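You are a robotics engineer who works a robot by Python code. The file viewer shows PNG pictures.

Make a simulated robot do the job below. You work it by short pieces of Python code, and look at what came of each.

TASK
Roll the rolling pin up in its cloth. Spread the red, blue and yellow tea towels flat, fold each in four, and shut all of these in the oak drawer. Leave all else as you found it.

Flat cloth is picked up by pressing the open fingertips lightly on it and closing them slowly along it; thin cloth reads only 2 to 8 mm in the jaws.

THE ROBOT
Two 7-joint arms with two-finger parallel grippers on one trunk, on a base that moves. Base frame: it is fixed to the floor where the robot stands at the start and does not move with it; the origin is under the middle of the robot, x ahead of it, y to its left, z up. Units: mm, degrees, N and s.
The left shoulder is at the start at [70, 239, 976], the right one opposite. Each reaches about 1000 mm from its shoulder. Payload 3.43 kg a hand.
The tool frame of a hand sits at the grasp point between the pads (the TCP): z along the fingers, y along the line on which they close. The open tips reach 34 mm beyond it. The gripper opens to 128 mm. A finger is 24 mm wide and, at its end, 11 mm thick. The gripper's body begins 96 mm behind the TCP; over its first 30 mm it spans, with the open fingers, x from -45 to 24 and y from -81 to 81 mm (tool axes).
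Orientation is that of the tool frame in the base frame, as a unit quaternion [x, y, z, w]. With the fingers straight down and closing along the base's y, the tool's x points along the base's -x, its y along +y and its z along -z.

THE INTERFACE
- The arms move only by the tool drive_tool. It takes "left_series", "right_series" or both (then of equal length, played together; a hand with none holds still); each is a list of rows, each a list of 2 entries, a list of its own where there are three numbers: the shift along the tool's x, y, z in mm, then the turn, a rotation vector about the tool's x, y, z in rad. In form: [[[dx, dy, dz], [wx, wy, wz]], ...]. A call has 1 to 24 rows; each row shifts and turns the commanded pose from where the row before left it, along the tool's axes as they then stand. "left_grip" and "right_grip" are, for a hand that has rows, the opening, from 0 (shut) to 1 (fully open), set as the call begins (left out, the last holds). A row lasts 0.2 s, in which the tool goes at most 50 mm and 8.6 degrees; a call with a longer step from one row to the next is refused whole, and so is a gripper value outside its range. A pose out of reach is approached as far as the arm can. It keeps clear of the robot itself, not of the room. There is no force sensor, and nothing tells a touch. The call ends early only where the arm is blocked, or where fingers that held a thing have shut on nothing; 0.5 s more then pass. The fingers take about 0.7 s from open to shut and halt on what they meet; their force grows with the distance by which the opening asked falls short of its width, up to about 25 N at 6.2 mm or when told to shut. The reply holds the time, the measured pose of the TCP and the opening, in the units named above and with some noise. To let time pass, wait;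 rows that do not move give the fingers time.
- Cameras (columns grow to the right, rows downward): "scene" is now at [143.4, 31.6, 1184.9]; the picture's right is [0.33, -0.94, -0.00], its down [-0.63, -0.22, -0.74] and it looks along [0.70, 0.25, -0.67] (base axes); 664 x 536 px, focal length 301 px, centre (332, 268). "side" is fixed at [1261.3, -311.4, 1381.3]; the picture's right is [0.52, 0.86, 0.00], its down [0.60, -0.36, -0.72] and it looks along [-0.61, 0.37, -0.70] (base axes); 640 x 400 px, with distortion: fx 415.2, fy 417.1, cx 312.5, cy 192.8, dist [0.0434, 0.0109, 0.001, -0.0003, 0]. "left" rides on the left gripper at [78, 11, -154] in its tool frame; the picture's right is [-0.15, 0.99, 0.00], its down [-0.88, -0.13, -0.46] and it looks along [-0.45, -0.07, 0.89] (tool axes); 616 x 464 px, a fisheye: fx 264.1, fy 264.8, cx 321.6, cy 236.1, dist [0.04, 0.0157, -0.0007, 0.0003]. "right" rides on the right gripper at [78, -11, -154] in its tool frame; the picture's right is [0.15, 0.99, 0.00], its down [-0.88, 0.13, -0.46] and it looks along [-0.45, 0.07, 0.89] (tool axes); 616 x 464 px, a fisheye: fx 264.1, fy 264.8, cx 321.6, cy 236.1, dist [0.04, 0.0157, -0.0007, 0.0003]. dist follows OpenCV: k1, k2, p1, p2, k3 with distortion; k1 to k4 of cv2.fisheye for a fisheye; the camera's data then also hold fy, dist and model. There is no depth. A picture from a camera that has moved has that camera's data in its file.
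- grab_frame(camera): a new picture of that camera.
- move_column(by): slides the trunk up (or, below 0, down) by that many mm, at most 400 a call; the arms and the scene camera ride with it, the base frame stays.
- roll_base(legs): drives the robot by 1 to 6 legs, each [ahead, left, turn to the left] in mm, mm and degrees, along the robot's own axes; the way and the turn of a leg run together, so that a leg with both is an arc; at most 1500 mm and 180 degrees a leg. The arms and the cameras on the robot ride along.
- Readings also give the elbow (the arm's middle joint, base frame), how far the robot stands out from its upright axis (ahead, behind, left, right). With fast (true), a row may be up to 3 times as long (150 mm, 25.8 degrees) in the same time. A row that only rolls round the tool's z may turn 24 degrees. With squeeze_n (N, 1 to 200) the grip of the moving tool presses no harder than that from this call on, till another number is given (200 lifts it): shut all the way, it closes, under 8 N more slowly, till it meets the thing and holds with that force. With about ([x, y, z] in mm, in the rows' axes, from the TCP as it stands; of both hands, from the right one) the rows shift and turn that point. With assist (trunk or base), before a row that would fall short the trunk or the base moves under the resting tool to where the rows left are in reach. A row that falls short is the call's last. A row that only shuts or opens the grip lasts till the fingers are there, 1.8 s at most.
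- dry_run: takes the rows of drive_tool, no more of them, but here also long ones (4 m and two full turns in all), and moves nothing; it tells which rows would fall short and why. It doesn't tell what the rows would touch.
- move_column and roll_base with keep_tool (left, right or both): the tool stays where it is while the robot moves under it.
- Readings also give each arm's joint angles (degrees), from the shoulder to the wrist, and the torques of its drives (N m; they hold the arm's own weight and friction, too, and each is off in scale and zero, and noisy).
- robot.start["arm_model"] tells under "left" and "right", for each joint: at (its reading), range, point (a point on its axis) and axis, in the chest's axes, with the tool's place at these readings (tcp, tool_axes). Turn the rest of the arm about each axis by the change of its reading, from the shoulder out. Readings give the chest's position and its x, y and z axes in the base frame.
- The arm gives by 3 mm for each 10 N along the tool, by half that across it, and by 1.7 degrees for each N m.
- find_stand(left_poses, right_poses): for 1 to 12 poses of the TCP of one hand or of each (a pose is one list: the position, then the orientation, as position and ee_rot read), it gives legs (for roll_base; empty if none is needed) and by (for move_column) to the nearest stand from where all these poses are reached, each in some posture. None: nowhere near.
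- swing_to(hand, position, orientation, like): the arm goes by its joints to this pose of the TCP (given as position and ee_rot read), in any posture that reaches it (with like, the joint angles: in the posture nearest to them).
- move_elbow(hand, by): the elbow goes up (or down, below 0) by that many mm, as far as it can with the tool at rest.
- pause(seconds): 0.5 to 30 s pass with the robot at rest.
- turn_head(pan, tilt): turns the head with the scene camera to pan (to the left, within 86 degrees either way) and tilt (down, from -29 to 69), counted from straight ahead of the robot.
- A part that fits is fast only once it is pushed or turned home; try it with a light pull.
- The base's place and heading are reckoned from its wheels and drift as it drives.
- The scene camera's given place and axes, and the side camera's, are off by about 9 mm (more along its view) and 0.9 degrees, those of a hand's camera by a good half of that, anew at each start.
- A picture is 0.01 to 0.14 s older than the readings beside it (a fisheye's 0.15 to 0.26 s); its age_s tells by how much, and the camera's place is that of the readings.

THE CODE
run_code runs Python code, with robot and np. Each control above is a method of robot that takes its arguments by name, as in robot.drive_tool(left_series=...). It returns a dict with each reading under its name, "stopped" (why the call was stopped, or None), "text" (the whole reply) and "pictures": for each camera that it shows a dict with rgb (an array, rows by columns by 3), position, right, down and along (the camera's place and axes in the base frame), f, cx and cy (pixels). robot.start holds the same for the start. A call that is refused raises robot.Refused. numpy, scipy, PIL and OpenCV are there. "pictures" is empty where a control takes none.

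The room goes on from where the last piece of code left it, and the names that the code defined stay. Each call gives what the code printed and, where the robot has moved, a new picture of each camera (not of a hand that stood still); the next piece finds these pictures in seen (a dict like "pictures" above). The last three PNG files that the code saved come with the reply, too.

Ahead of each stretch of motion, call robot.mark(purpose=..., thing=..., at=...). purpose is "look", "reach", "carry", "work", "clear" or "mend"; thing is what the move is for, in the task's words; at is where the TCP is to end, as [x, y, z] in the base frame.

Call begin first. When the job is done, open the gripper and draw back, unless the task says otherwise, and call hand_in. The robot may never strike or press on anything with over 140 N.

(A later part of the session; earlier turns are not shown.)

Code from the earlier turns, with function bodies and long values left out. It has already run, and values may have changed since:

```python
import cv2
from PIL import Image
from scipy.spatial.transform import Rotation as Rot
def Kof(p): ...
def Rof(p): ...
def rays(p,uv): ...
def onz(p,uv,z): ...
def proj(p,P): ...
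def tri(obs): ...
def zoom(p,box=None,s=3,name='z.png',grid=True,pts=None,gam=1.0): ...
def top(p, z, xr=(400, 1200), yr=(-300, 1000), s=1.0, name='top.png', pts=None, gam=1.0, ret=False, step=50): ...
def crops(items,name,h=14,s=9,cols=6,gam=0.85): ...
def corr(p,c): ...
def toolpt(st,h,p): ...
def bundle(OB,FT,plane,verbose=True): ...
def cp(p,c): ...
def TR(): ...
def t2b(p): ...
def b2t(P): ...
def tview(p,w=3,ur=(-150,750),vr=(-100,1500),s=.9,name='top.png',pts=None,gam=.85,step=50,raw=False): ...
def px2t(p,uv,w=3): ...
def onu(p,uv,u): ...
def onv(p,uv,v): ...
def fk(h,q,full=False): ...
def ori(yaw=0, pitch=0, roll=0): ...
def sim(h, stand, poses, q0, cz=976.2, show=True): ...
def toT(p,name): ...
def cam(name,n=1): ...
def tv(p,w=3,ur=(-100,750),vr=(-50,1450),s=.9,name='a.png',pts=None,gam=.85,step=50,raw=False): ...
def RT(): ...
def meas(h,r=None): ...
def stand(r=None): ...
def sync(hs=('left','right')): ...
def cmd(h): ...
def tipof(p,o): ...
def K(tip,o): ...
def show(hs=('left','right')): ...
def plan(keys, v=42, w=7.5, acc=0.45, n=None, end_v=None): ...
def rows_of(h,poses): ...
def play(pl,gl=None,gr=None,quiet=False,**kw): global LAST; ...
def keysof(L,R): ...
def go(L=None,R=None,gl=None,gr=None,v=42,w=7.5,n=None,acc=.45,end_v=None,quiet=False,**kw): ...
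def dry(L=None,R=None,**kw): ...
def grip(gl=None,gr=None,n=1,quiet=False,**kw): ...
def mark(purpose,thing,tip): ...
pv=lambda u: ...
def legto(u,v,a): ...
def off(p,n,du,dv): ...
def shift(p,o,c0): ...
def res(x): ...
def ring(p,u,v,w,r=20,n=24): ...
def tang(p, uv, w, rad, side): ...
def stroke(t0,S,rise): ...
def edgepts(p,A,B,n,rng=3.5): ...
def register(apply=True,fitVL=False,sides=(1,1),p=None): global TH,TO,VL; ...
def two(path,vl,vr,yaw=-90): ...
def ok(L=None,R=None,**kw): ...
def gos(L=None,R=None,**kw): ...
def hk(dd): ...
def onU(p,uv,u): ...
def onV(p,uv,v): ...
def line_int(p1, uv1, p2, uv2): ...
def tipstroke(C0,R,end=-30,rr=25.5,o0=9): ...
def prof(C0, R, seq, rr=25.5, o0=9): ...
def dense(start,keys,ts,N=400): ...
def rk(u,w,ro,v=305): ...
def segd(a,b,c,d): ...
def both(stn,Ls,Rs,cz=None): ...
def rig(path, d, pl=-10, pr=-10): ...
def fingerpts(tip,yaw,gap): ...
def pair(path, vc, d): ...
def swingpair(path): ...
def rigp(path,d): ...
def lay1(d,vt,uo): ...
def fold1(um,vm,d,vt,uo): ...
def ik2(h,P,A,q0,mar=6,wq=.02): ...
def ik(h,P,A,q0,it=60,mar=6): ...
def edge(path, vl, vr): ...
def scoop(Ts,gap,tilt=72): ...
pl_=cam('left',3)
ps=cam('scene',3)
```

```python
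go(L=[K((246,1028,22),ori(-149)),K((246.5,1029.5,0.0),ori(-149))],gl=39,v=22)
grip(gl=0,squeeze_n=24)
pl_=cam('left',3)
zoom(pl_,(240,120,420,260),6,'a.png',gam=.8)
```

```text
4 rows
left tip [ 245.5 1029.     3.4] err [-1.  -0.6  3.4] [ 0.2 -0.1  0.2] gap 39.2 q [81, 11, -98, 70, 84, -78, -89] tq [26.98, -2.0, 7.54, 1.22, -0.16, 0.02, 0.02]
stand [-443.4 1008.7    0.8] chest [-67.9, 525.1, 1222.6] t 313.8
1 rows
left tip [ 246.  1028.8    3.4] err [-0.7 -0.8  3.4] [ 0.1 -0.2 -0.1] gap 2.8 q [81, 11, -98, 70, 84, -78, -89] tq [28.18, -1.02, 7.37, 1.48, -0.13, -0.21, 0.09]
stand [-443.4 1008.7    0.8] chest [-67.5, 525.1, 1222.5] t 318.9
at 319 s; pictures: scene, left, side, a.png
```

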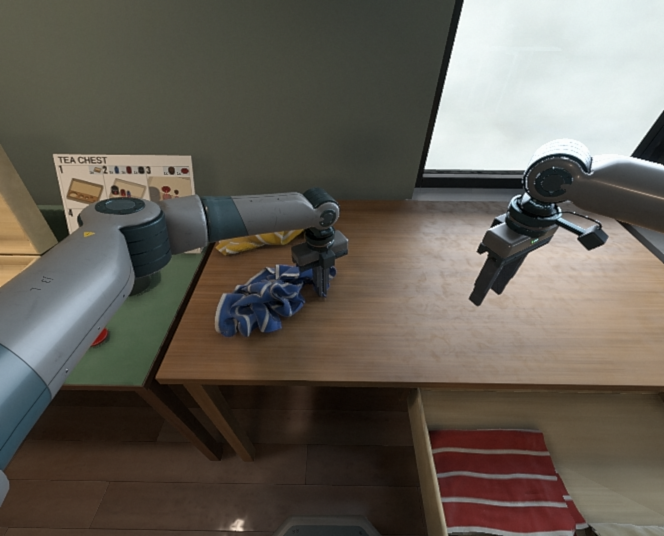

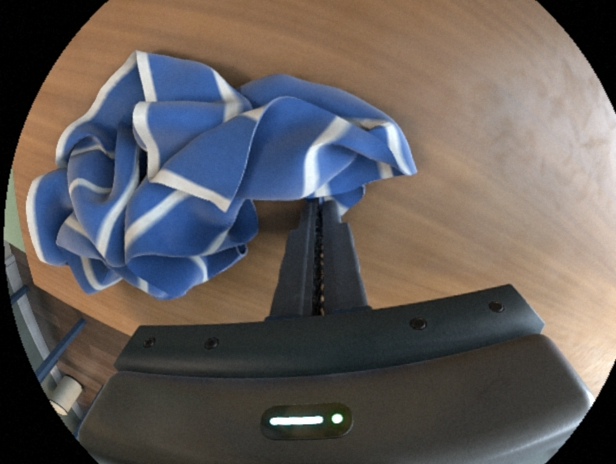

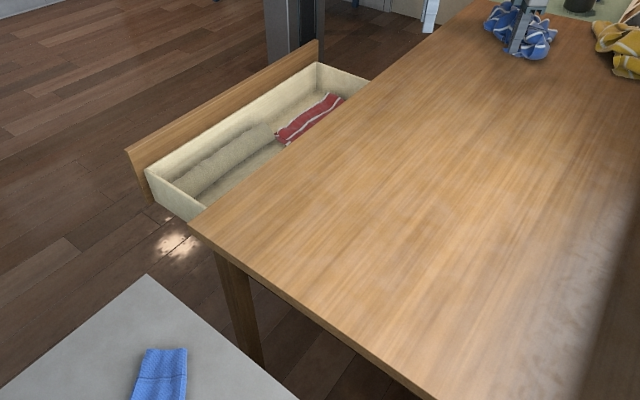

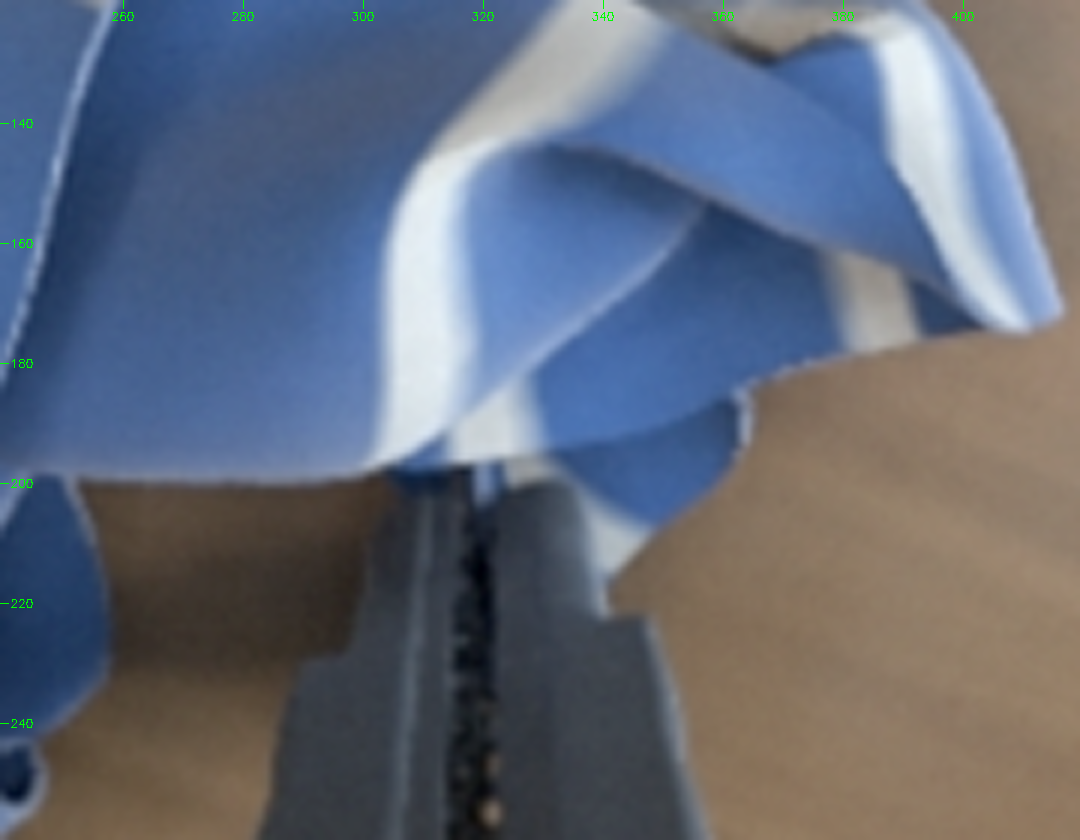

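```python
def away(o,t): return Rot.from_euler('y',-t,degrees=True)*o
mark('work','blue tea towel (shake it out by a corner)',(260,770,545))
gos(L=[K((222,1005,50),ori(-149)),K((215,1010,200),away(ori(-155),8)),K((235,1055,395),away(ori(-170),20))],v=38)
LAST=robot.move_column(by=145); sync()
LAST=robot.roll_base(legs=[legto(-425,720,0)]); sync(); register(sides=(1,1)); show()
ps=cam('scene',3); pd=cam('side',3); pl_=cam('left',2); pr_=cam('right',2)
zoom(ps,(180,80,420,380),4,'a.png',gam=.7); zoom(pd,(400,0,600,140),6,'b.png')
```

```text
13 rows
left tip [ 234.1 1053.8  396.5] err [-0.9 -1.3  1.5] [ 0.1 -0.   0.2] gap 2.8 q [112, 19, -87, 90, 92, -94, -99] tq [27.82, -1.46, 9.5, -1.62, -0.44, 0.18, 0.14]
stand [-443.4 1008.7    0.8] chest [-67.3, 525.6, 1222.1] t 322.3
reg du,dv,dth,dVL [-1.18, 1.58, 0.05, 0.0] n 58 25 25 inl 41 22 25
left tip [252.5 752.6 541.2] err [0. 0. 0.] [0. 0. 0.] gap 2.8 q [112, 19, -87, 90, 92, -94, -99] tq [27.73, -1.74, 10.16, -2.12, -0.45, 0.09, 0.13]
right tip [123.3 388.7 305. ] err [0. 0. 0.] [0. 0. 0.] gap 49.8 q [90, 58, -88, 114, 90, -91, 27] tq [21.95, 1.38, 10.09, -0.34, -0.22, 0.41, -0.05]
stand [-423.1  710.9   -0.1] chest [60.7, 258.7, 1366.0] t 327.7
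at 328 s; pictures: scene, right, left, side, a.png, b.png
```

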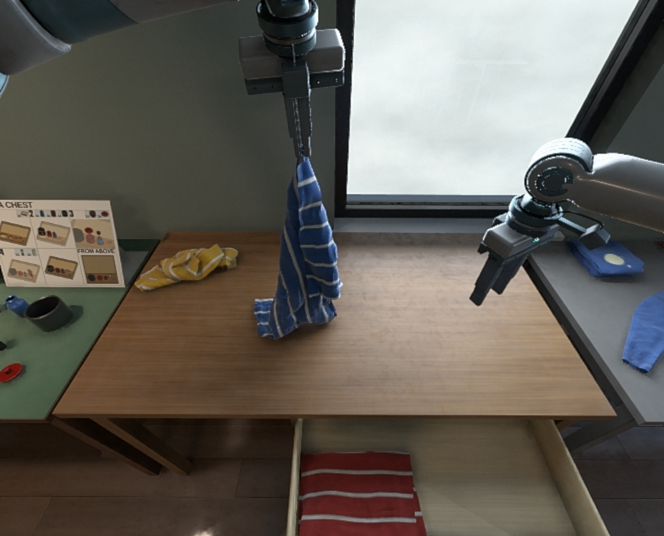

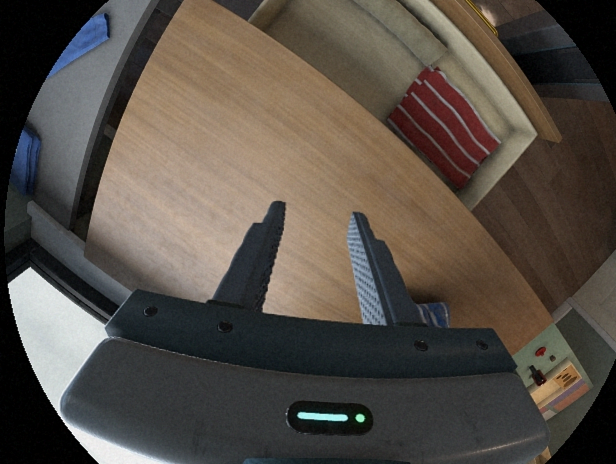

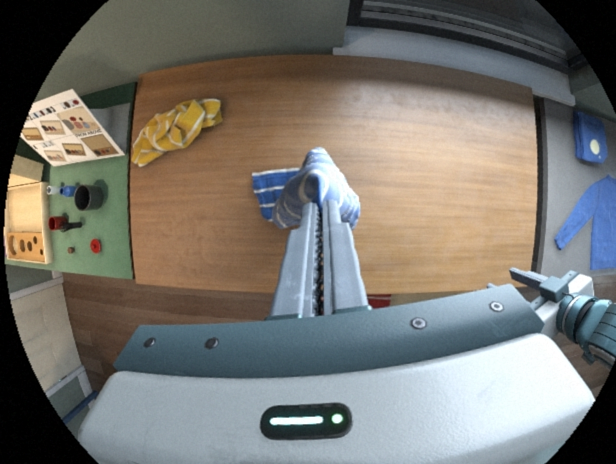

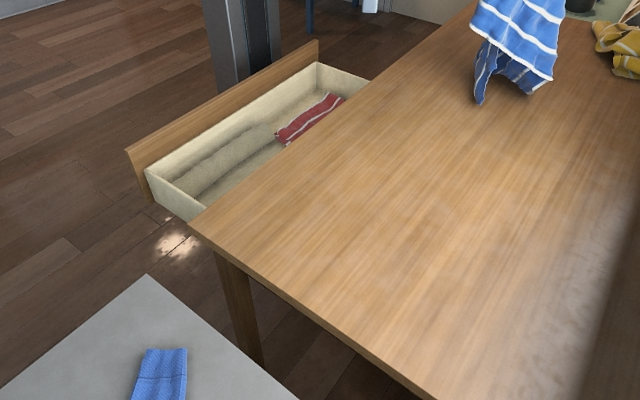

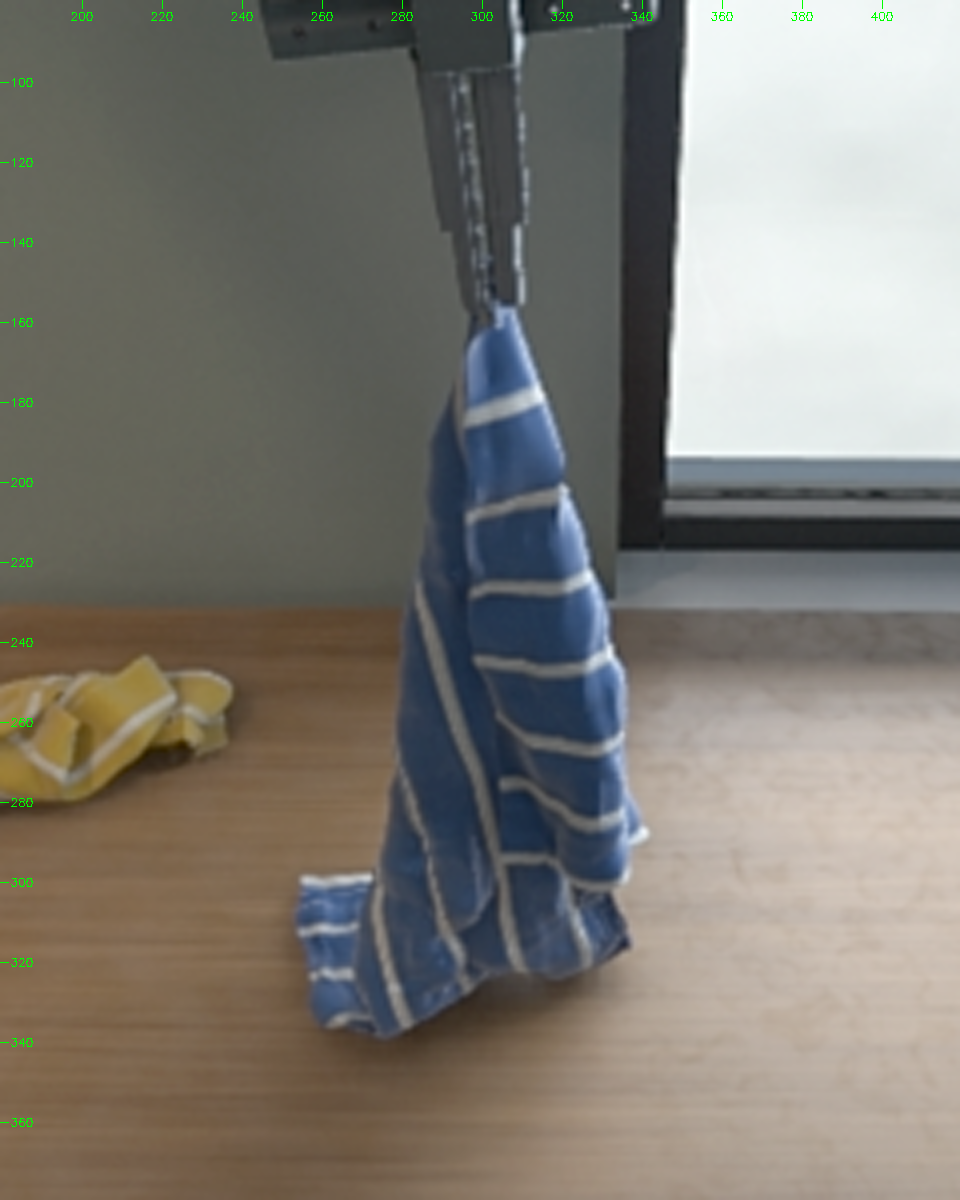

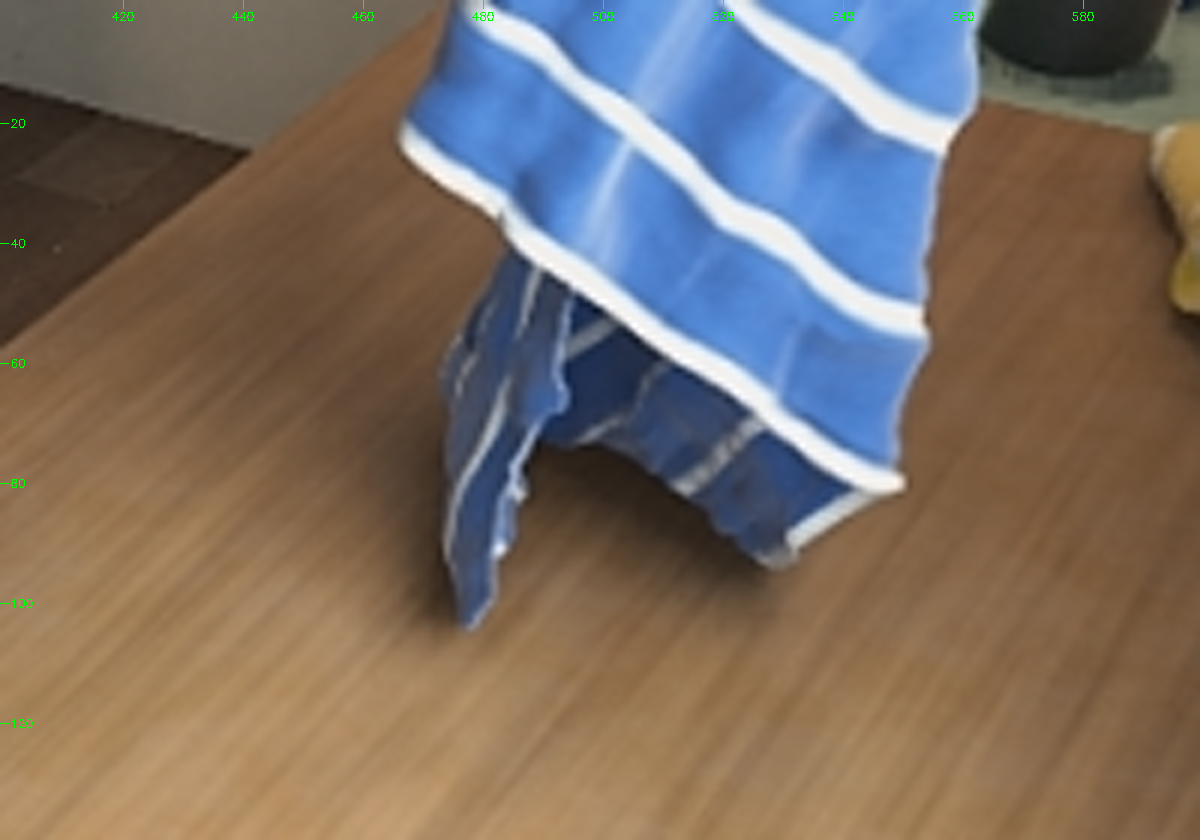

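```python
ps=cam('scene',8); pd=cam('side',4); pl_=cam('left',4)
zoom(ps,(275,225,355,335),11,'a.png',gam=.55); zoom(pl_,(245,135,375,240),9,'b.png',gam=1.2)
print(tri([(ps,(341,288)),(pd,(550,80))]),tri([(ps,(336,300.5)),(pd,(483,36))]),tri([(ps,(326,301)),(pd,(467,23))]),tri([(ps,(336.5,316)),(pd,(478,104))]))
```

```text
(array([378. , 683. ,  90.9]), array([38.8, 38.8])) (array([235.4, 690.9, 162.9]), array([10.5, 10.5])) (array([199.3, 709.9, 184.3]), array([4.1, 4.1])) (array([282.2, 682.7,  15.3]), array([0., 0.]))
at 332 s; pictures: a.png, b.png
```

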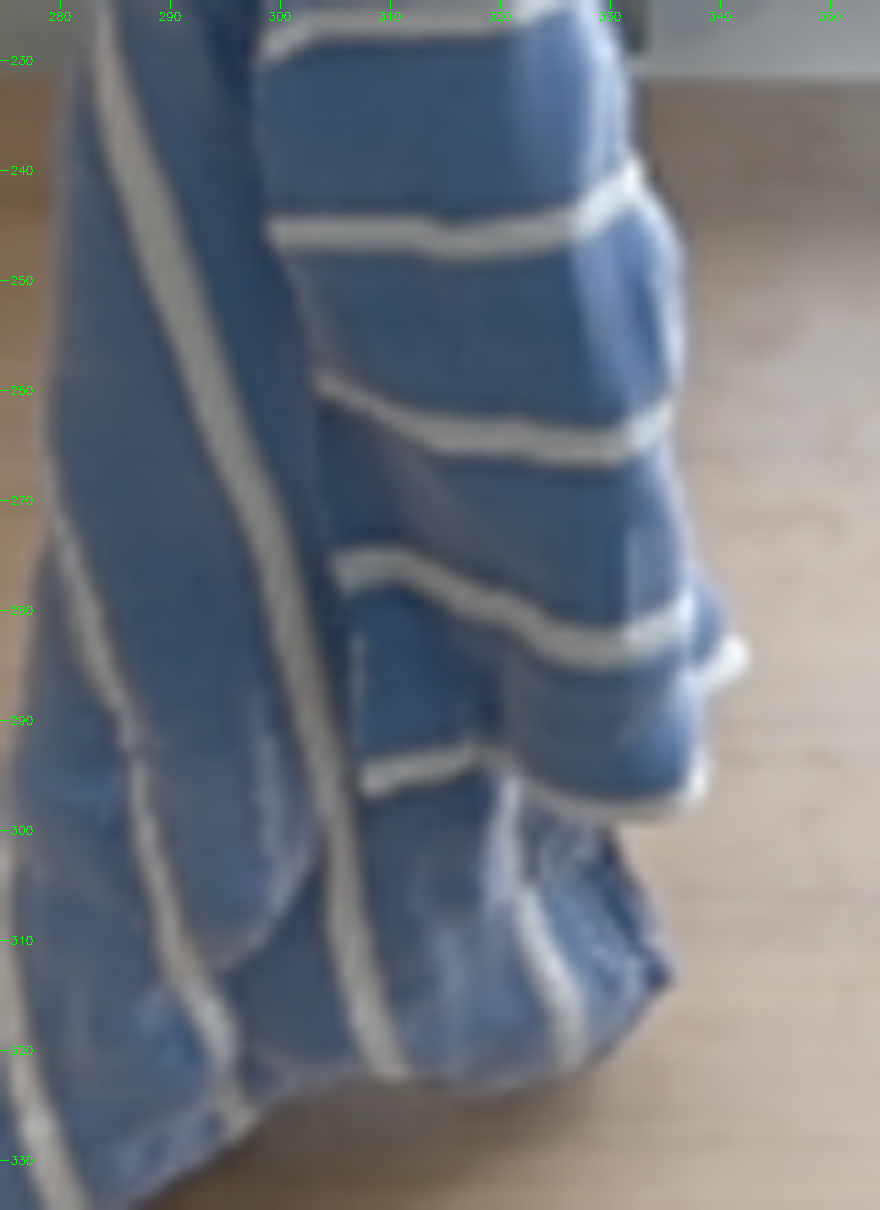

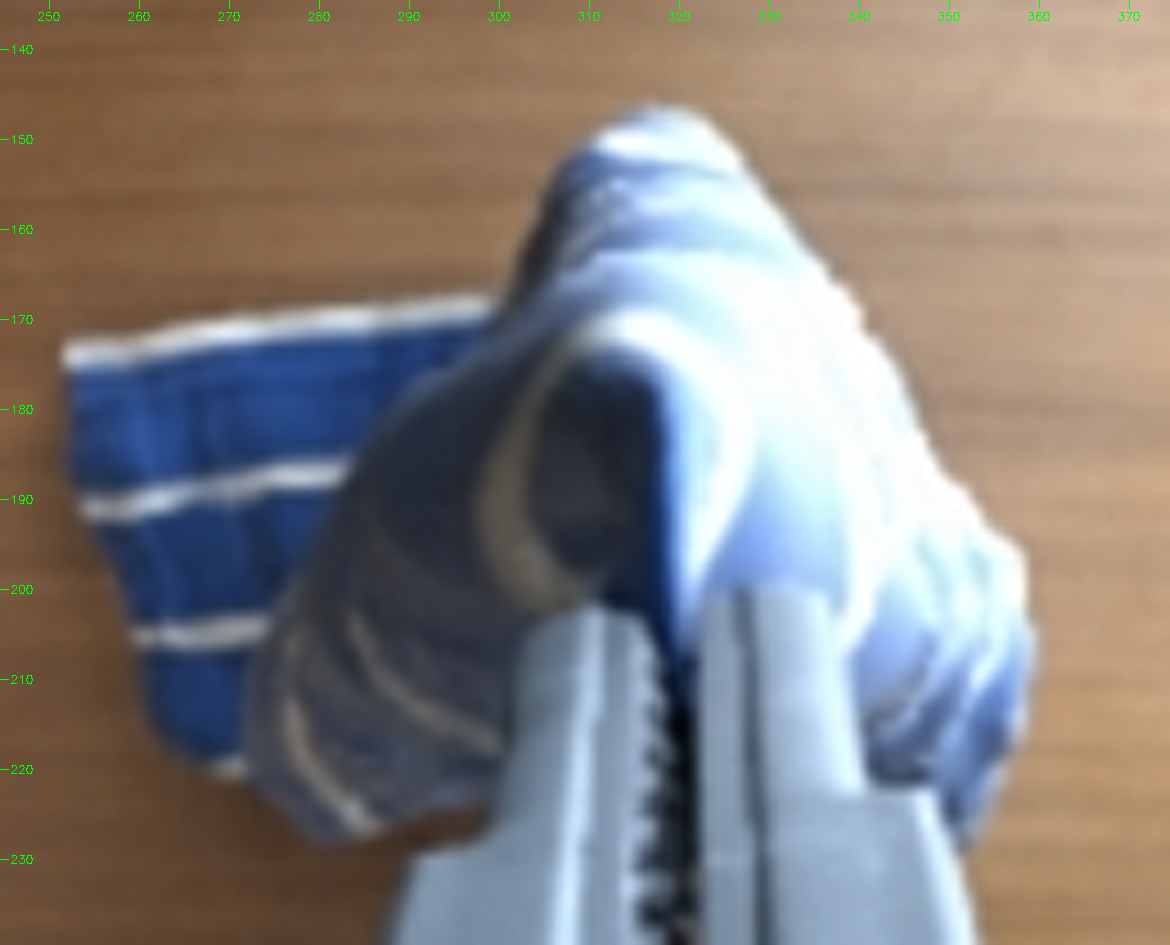

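```python
mark('reach','blue tea towel (second hem corner)',(380,700,340))
Lk=[K((320,750,650),away(ori(-135),28)),K((410,745,712),away(ori(-70),38))]
Rk=[K((170,500,320),ori(25,38)),K((200,630,335),ori(15,75))]
both(stand(),Lk,Rk)
gos(L=Lk,R=Rk,v=30,w=6,acc=.3,gr=50)
LAST=robot.pause(seconds=2)
ps=cam('scene',2); pd=cam('side',2); pr_=cam('right',2)
zoom(ps,(240,40,400,320),4,'a.png',gam=.6); zoom(pr_,None,2,'b.png',gam=.7)
```

```text
L [118.  13. -86.  71.  89. -94. -77.] 0 R [ 77.  59. -80. 133.  55. -68.  52.] 0 dist 435
L [119.   5. -86.  49.  81. -87. -26.] 0 R [ 53.  39. -80. 136. -13. -81.  76.] 0 dist 469
20 rows
left tip [408.4 744.6 712.1] err [-1.6 -0.4  0.1] [ 0.1  0.  -0.1] gap 2.8 q [120, 6, -85, 52, 81, -88, -25] tq [30.8, 1.31, 7.06, -1.48, -0.51, 0.52, 0.08]
right tip [199.1 629.  334.5] err [-0.9 -0.9 -0.5] [-0.1 -0.   0. ] gap 49.8 q [58, 39, -87, 138, -13, -83, 81] tq [19.78, 4.45, 8.17, 3.98, -1.32, 0.41, -0.05]
stand [-423.2  710.9   -0.1] chest [60.7, 258.6, 1365.9] t 336.9
at 339 s; pictures: scene, right, left, side, a.png, b.png
```

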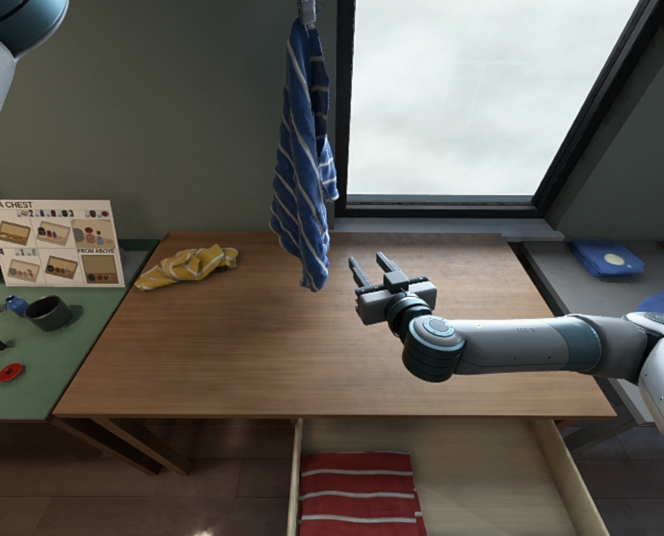

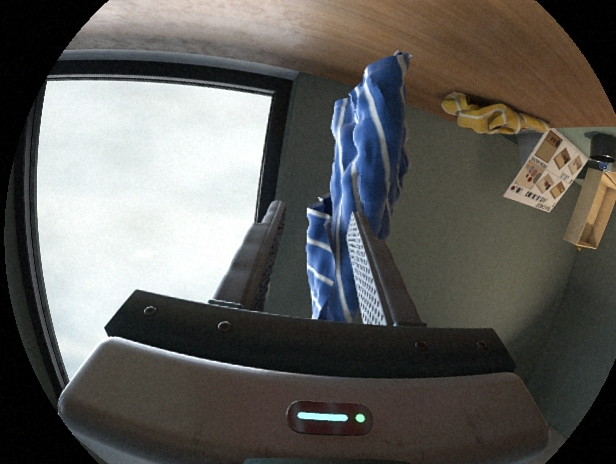

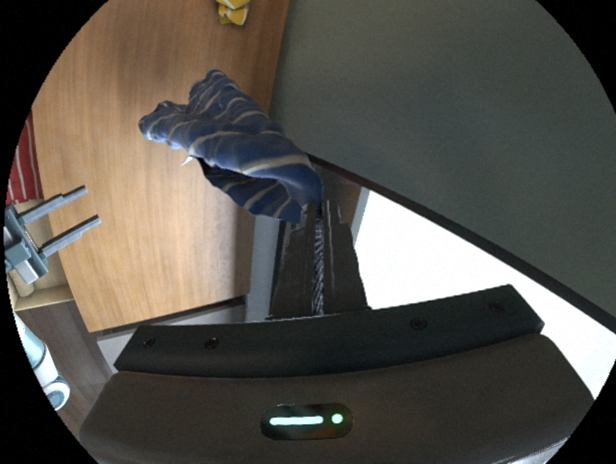

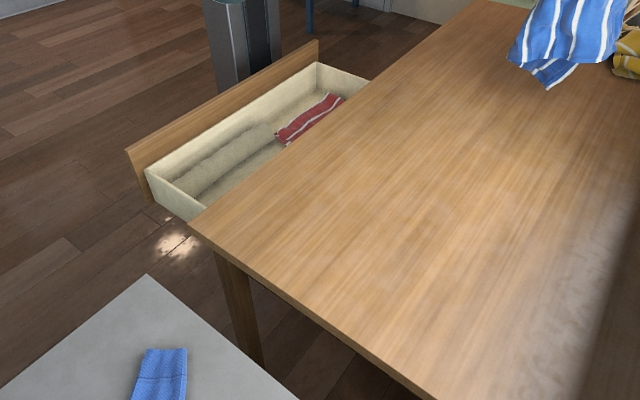

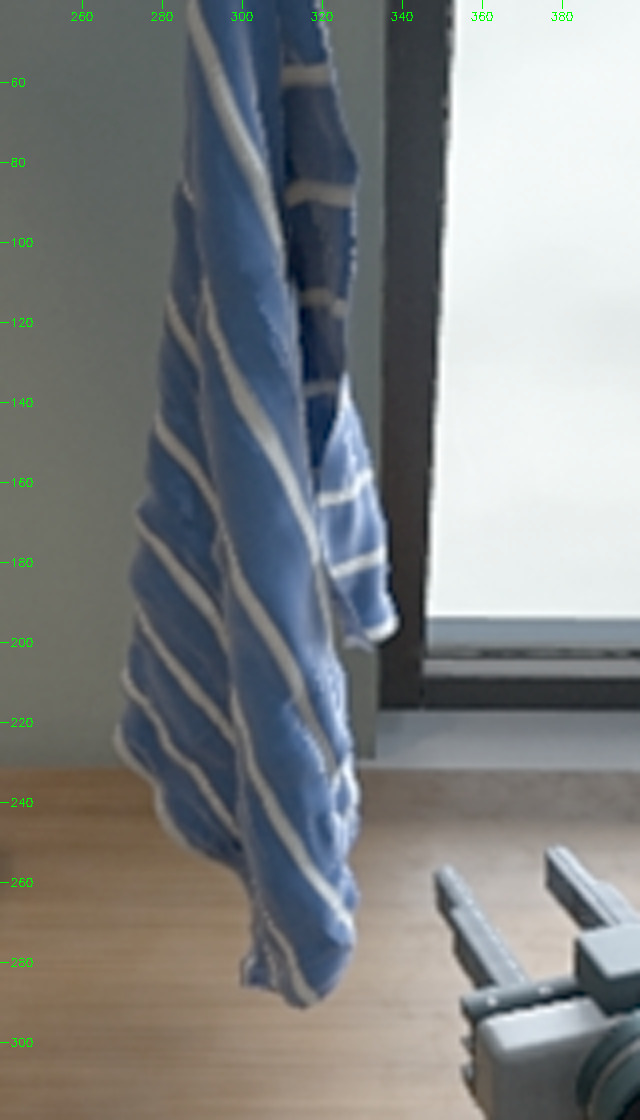

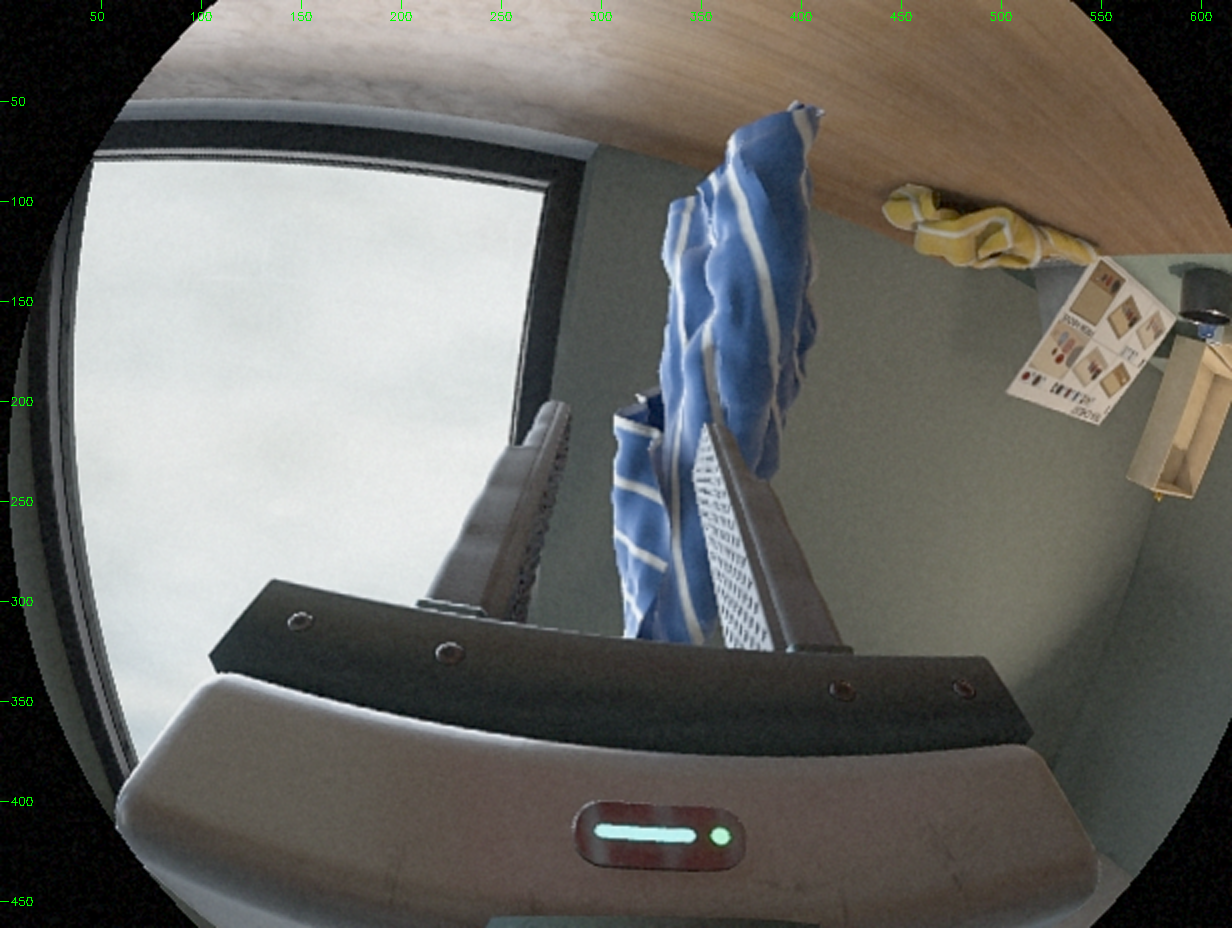

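```python
fr=[]
for i in range(3):
    ps=cam('scene',1); pr_=cam('right',1); pl_=cam('left',1)
    rs_=lambda p,b,s: cv2.resize((255*(p['rgb'][b[1]:b[3],b[0]:b[2]]/255.)**.6).astype(np.uint8),None,fx=s,fy=s,interpolation=cv2.INTER_CUBIC)
    fr.append(np.vstack([rs_(ps,(295,160,355,215),6),rs_(pr_,(290,180,350,235),6),rs_(pl_,(165,135,225,190),6)]))
    for k in range(4): robot.grab_frame(camera='side')
Image.fromarray(np.hstack(fr)).save('a.png')
ps=cam('scene',2); pr_=cam('right',2); pl_=cam('left',2)
zoom(pr_,(285,170,375,320),7,'b.png',gam=.6); zoom(pl_,(130,110,330,240),6,'c.png',gam=.6)
```

```text
at 340 s; pictures: a.png, b.png, c.png
```

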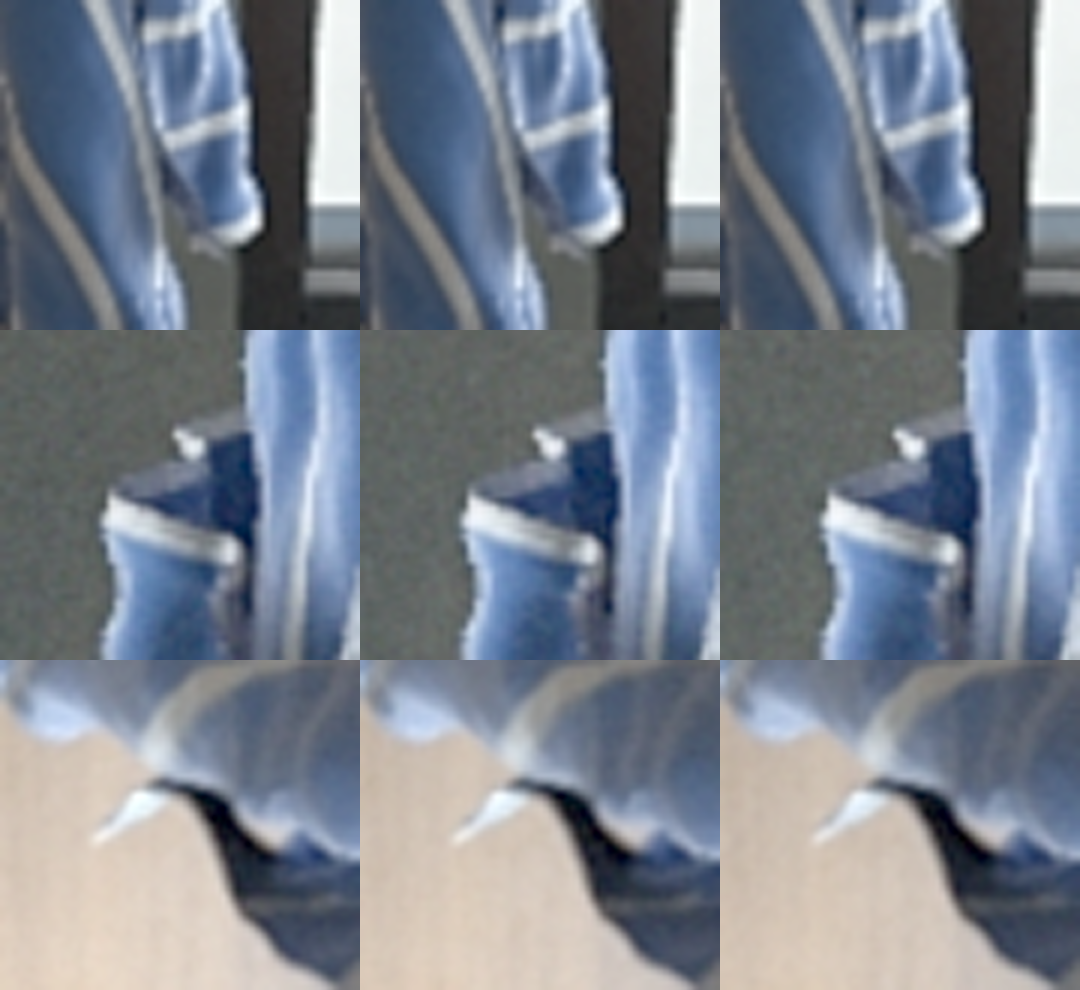

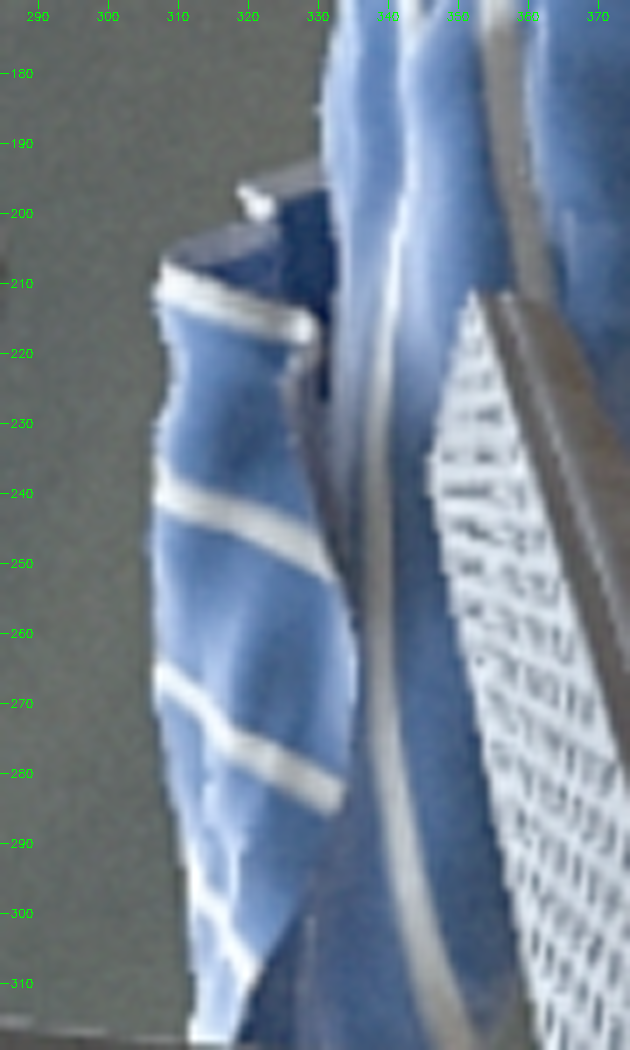

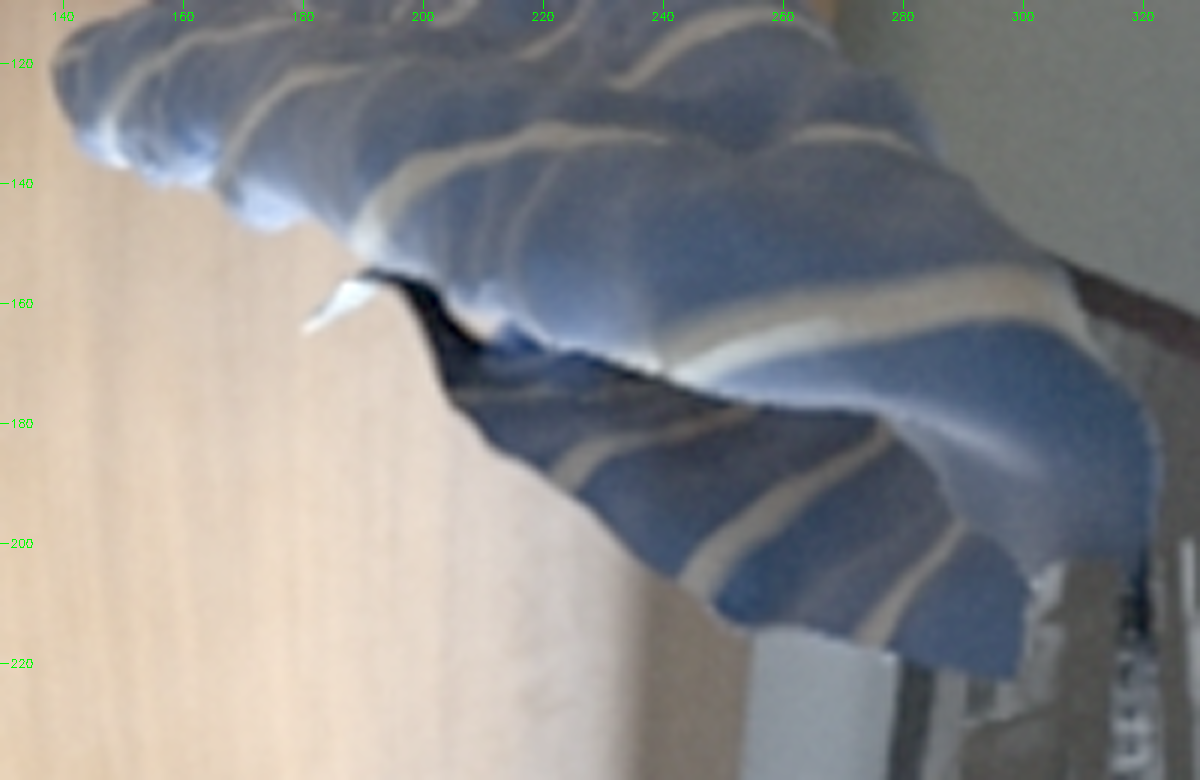

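```python
print('W',tri([(pr_,(329.5,215.5)),(ps,(333,202)),(pl_,(180,165))]))
print('white fold',tri([(pr_,(307.5,209)),(ps,(338.5,196.5))]))
print('hem50',tri([(pr_,(332,251)),(ps,(322.5,183))]),'hem100',tri([(pr_,(333,283.5)),(ps,(319.5,165))]),'hem150',tri([(pr_,(321,308)),(ps,(325,137))]))
print('st50 right',tri([(pr_,(307,238)),(ps,(335,178.5))]))
print('main stripe',tri([(pr_,(338.5,235)),(ps,(322,192))]),tri([(pr_,(341.5,205)),(ps,(322.5,210))]),tri([(pr_,(339,270)),(ps,(318,175))]))
for u in(300,320,340,360,380,400,420): print(u,onU(pr_,(332,215),u).round(0),onU(ps,(323.5,202),u).round(0))
print(pr_['position'],ps['position'],pl_['position'])
```

```text
W (array([370.1, 697.7, 356.2]), array([7.5, 6.8, 3.7]))
white fold (array([418.5, 681.3, 349.9]), array([0.1, 0.1]))
hem50 (array([382.9, 721.1, 408.1]), array([0., 0.])) hem100 (array([370.8, 726.9, 458.9]), array([0.3, 0.3])) hem150 (array([387.1, 717. , 513. ]), array([3.3, 3.3]))
st50 right (array([423.2, 690. , 398.8]), array([1.2, 1.2]))
main stripe (array([383. , 725.1, 382.3]), array([2.7, 2.7])) (array([379.8, 722.8, 333.6]), array([0.4, 0.4])) (array([369.2, 731.6, 435.1]), array([1.1, 1.1]))
300 [[300. 680. 341.]] [[300. 717. 408.]]
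320 [[320. 687. 343.]] [[320. 718. 396.]]
340 [[340. 695. 346.]] [[340. 718. 383.]]
360 [[360. 703. 348.]] [[360. 719. 370.]]
380 [[380. 710. 351.]] [[380. 720. 357.]]
400 [[400. 718. 353.]] [[400. 720. 345.]]
420 [[420. 726. 355.]] [[420. 721. 332.]]
[  4.6 566.1 305. ] [-269.7  698.3  769.7] [282.7 821.3 848. ]
at 340 s; pictures: none, as the robot has not moved
```

```python
ps=cam('scene',6); pr_=cam('right',6); pl_=cam('left',6)
W0=tri([(ps,(333,202)),(pl_,(180,165))]); print(W0,proj(pr_,[W0[0]]))
for uv in[(325,223),(326,220),(327,217)]: print(uv,tri([(pr_,uv),(ps,(333,202)),(pl_,(180,165))]))
zoom(pr_,(300,188,350,262),14,'a.png',gam=.6); zoom(ps,(312,170,348,212),22,'b.png',gam=.6); zoom(pl_,(172,140,222,190),18,'c.png',gam=.6)
```

```text
(array([366.1, 696.6, 366.1]), array([0.8, 0.8])) [[324.9 225.9]]
(325, 223) (array([367.5, 696.4, 363.3]), array([1.3, 1.9, 1.2]))
(326, 220) (array([368.8, 696.6, 360.4]), array([3.2, 3.7, 2. ]))
(327, 217) (array([370. , 696.7, 357.6]), array([5.1, 5.5, 3. ]))
at 340 s; pictures: a.png, b.png, c.png
```

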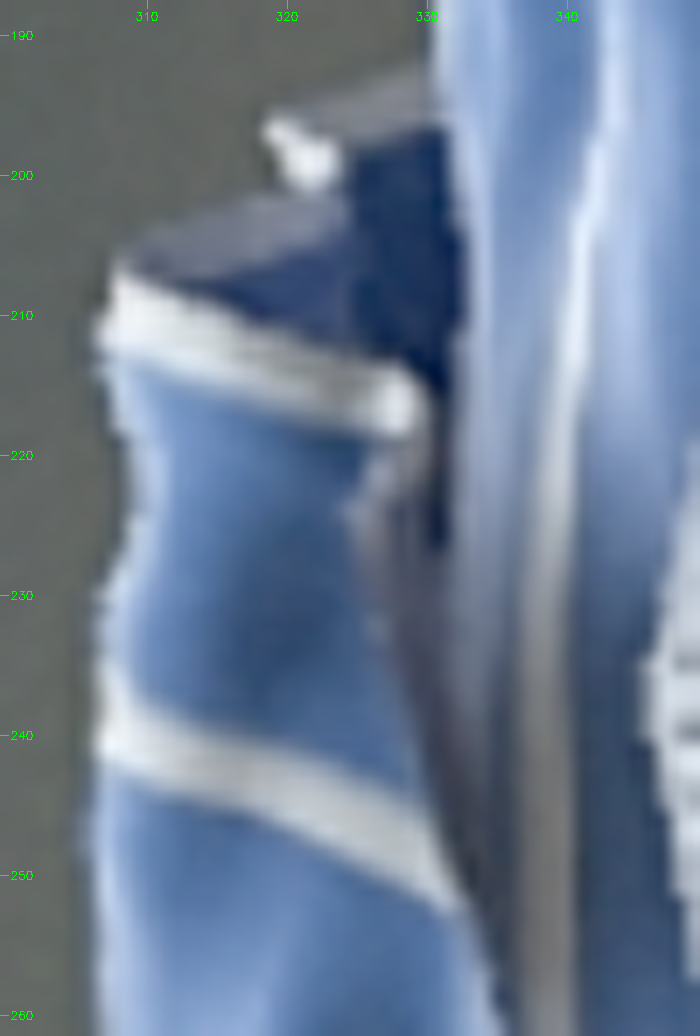

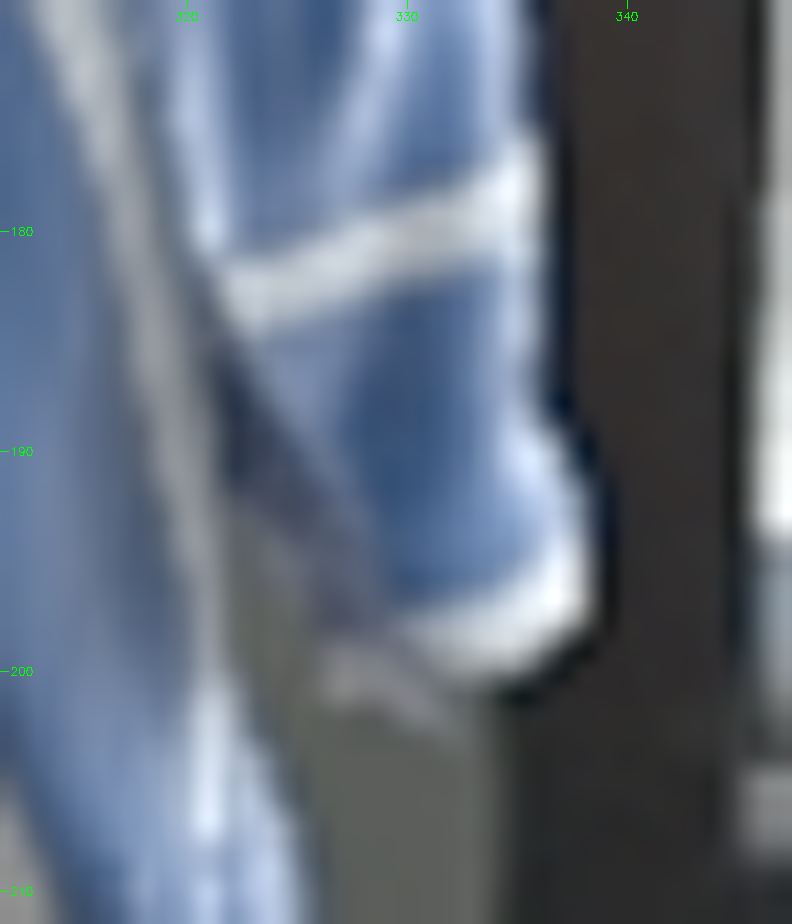

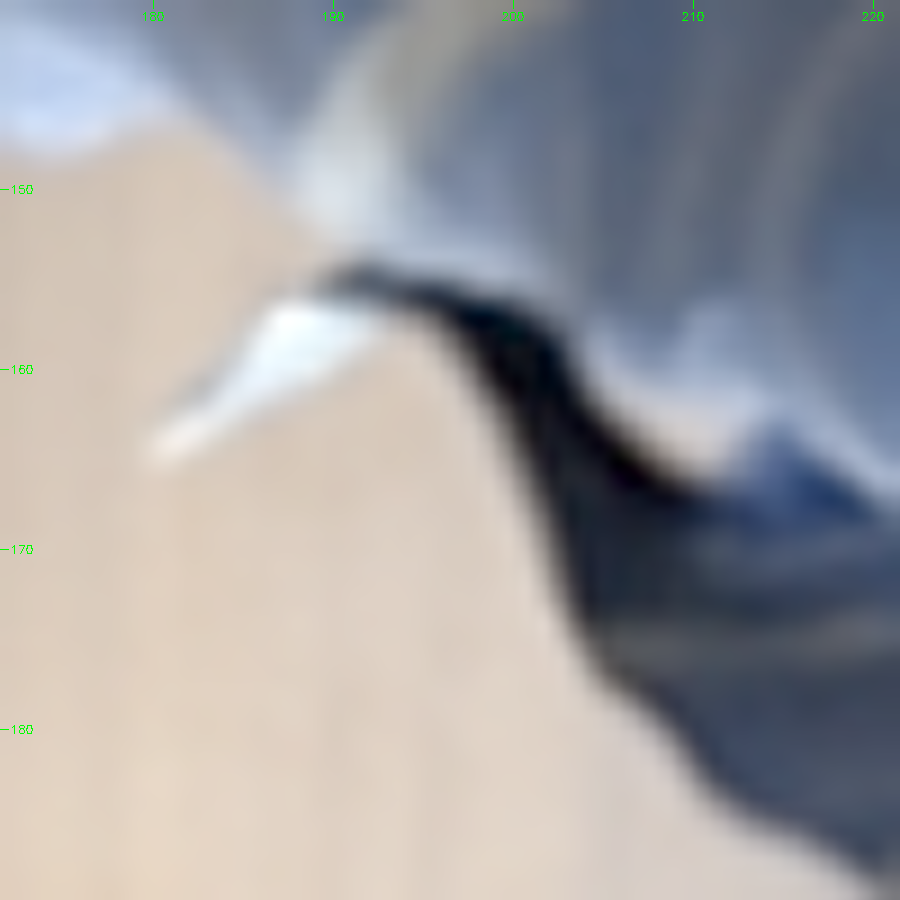

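```python
dv=np.array([np.cos(np.radians(22))*np.sin(np.radians(78)),np.sin(np.radians(22))*np.sin(np.radians(78)),-np.cos(np.radians(78))])
M=np.array([397,705.5,367.])
gos(R=[K(M-130*dv-[0,0,25],ori(20,77)),K(M-55*dv,ori(22,78))],gr=34,v=30,acc=.35)
ps=cam('scene',3); pr_=cam('right',3); pl_=cam('left',3)
zoom(pr_,(260,160,400,300),7,'a.png',gam=.6); zoom(pl_,(120,120,240,220),8,'b.png',gam=.6); zoom(ps,(295,165,375,245),11,'c.png',gam=.6)
print(proj(pr_,[[366,697,366],M]),proj(pl_,[[366,697,366],M]))
```

```text
8 rows
right tip [346.5 684.1 378.4] err [-0.7 -1.1  0. ] [-0.2 -0.  -0.2] gap 33.9 q [69, 33, -83, 114, -3, -58, 80] tq [25.8, 1.72, 10.54, 2.26, -1.04, 0.67, -0.07]
stand [-423.1  710.9   -0.1] chest [61.3, 259.0, 1365.2] t 342.0
[[323.4 201.9]
 [318.  198.2]] [[179.9 165.2]
 [196.8 160.1]]
at 342 s; pictures: scene, right, side, a.png, b.png, c.png
```

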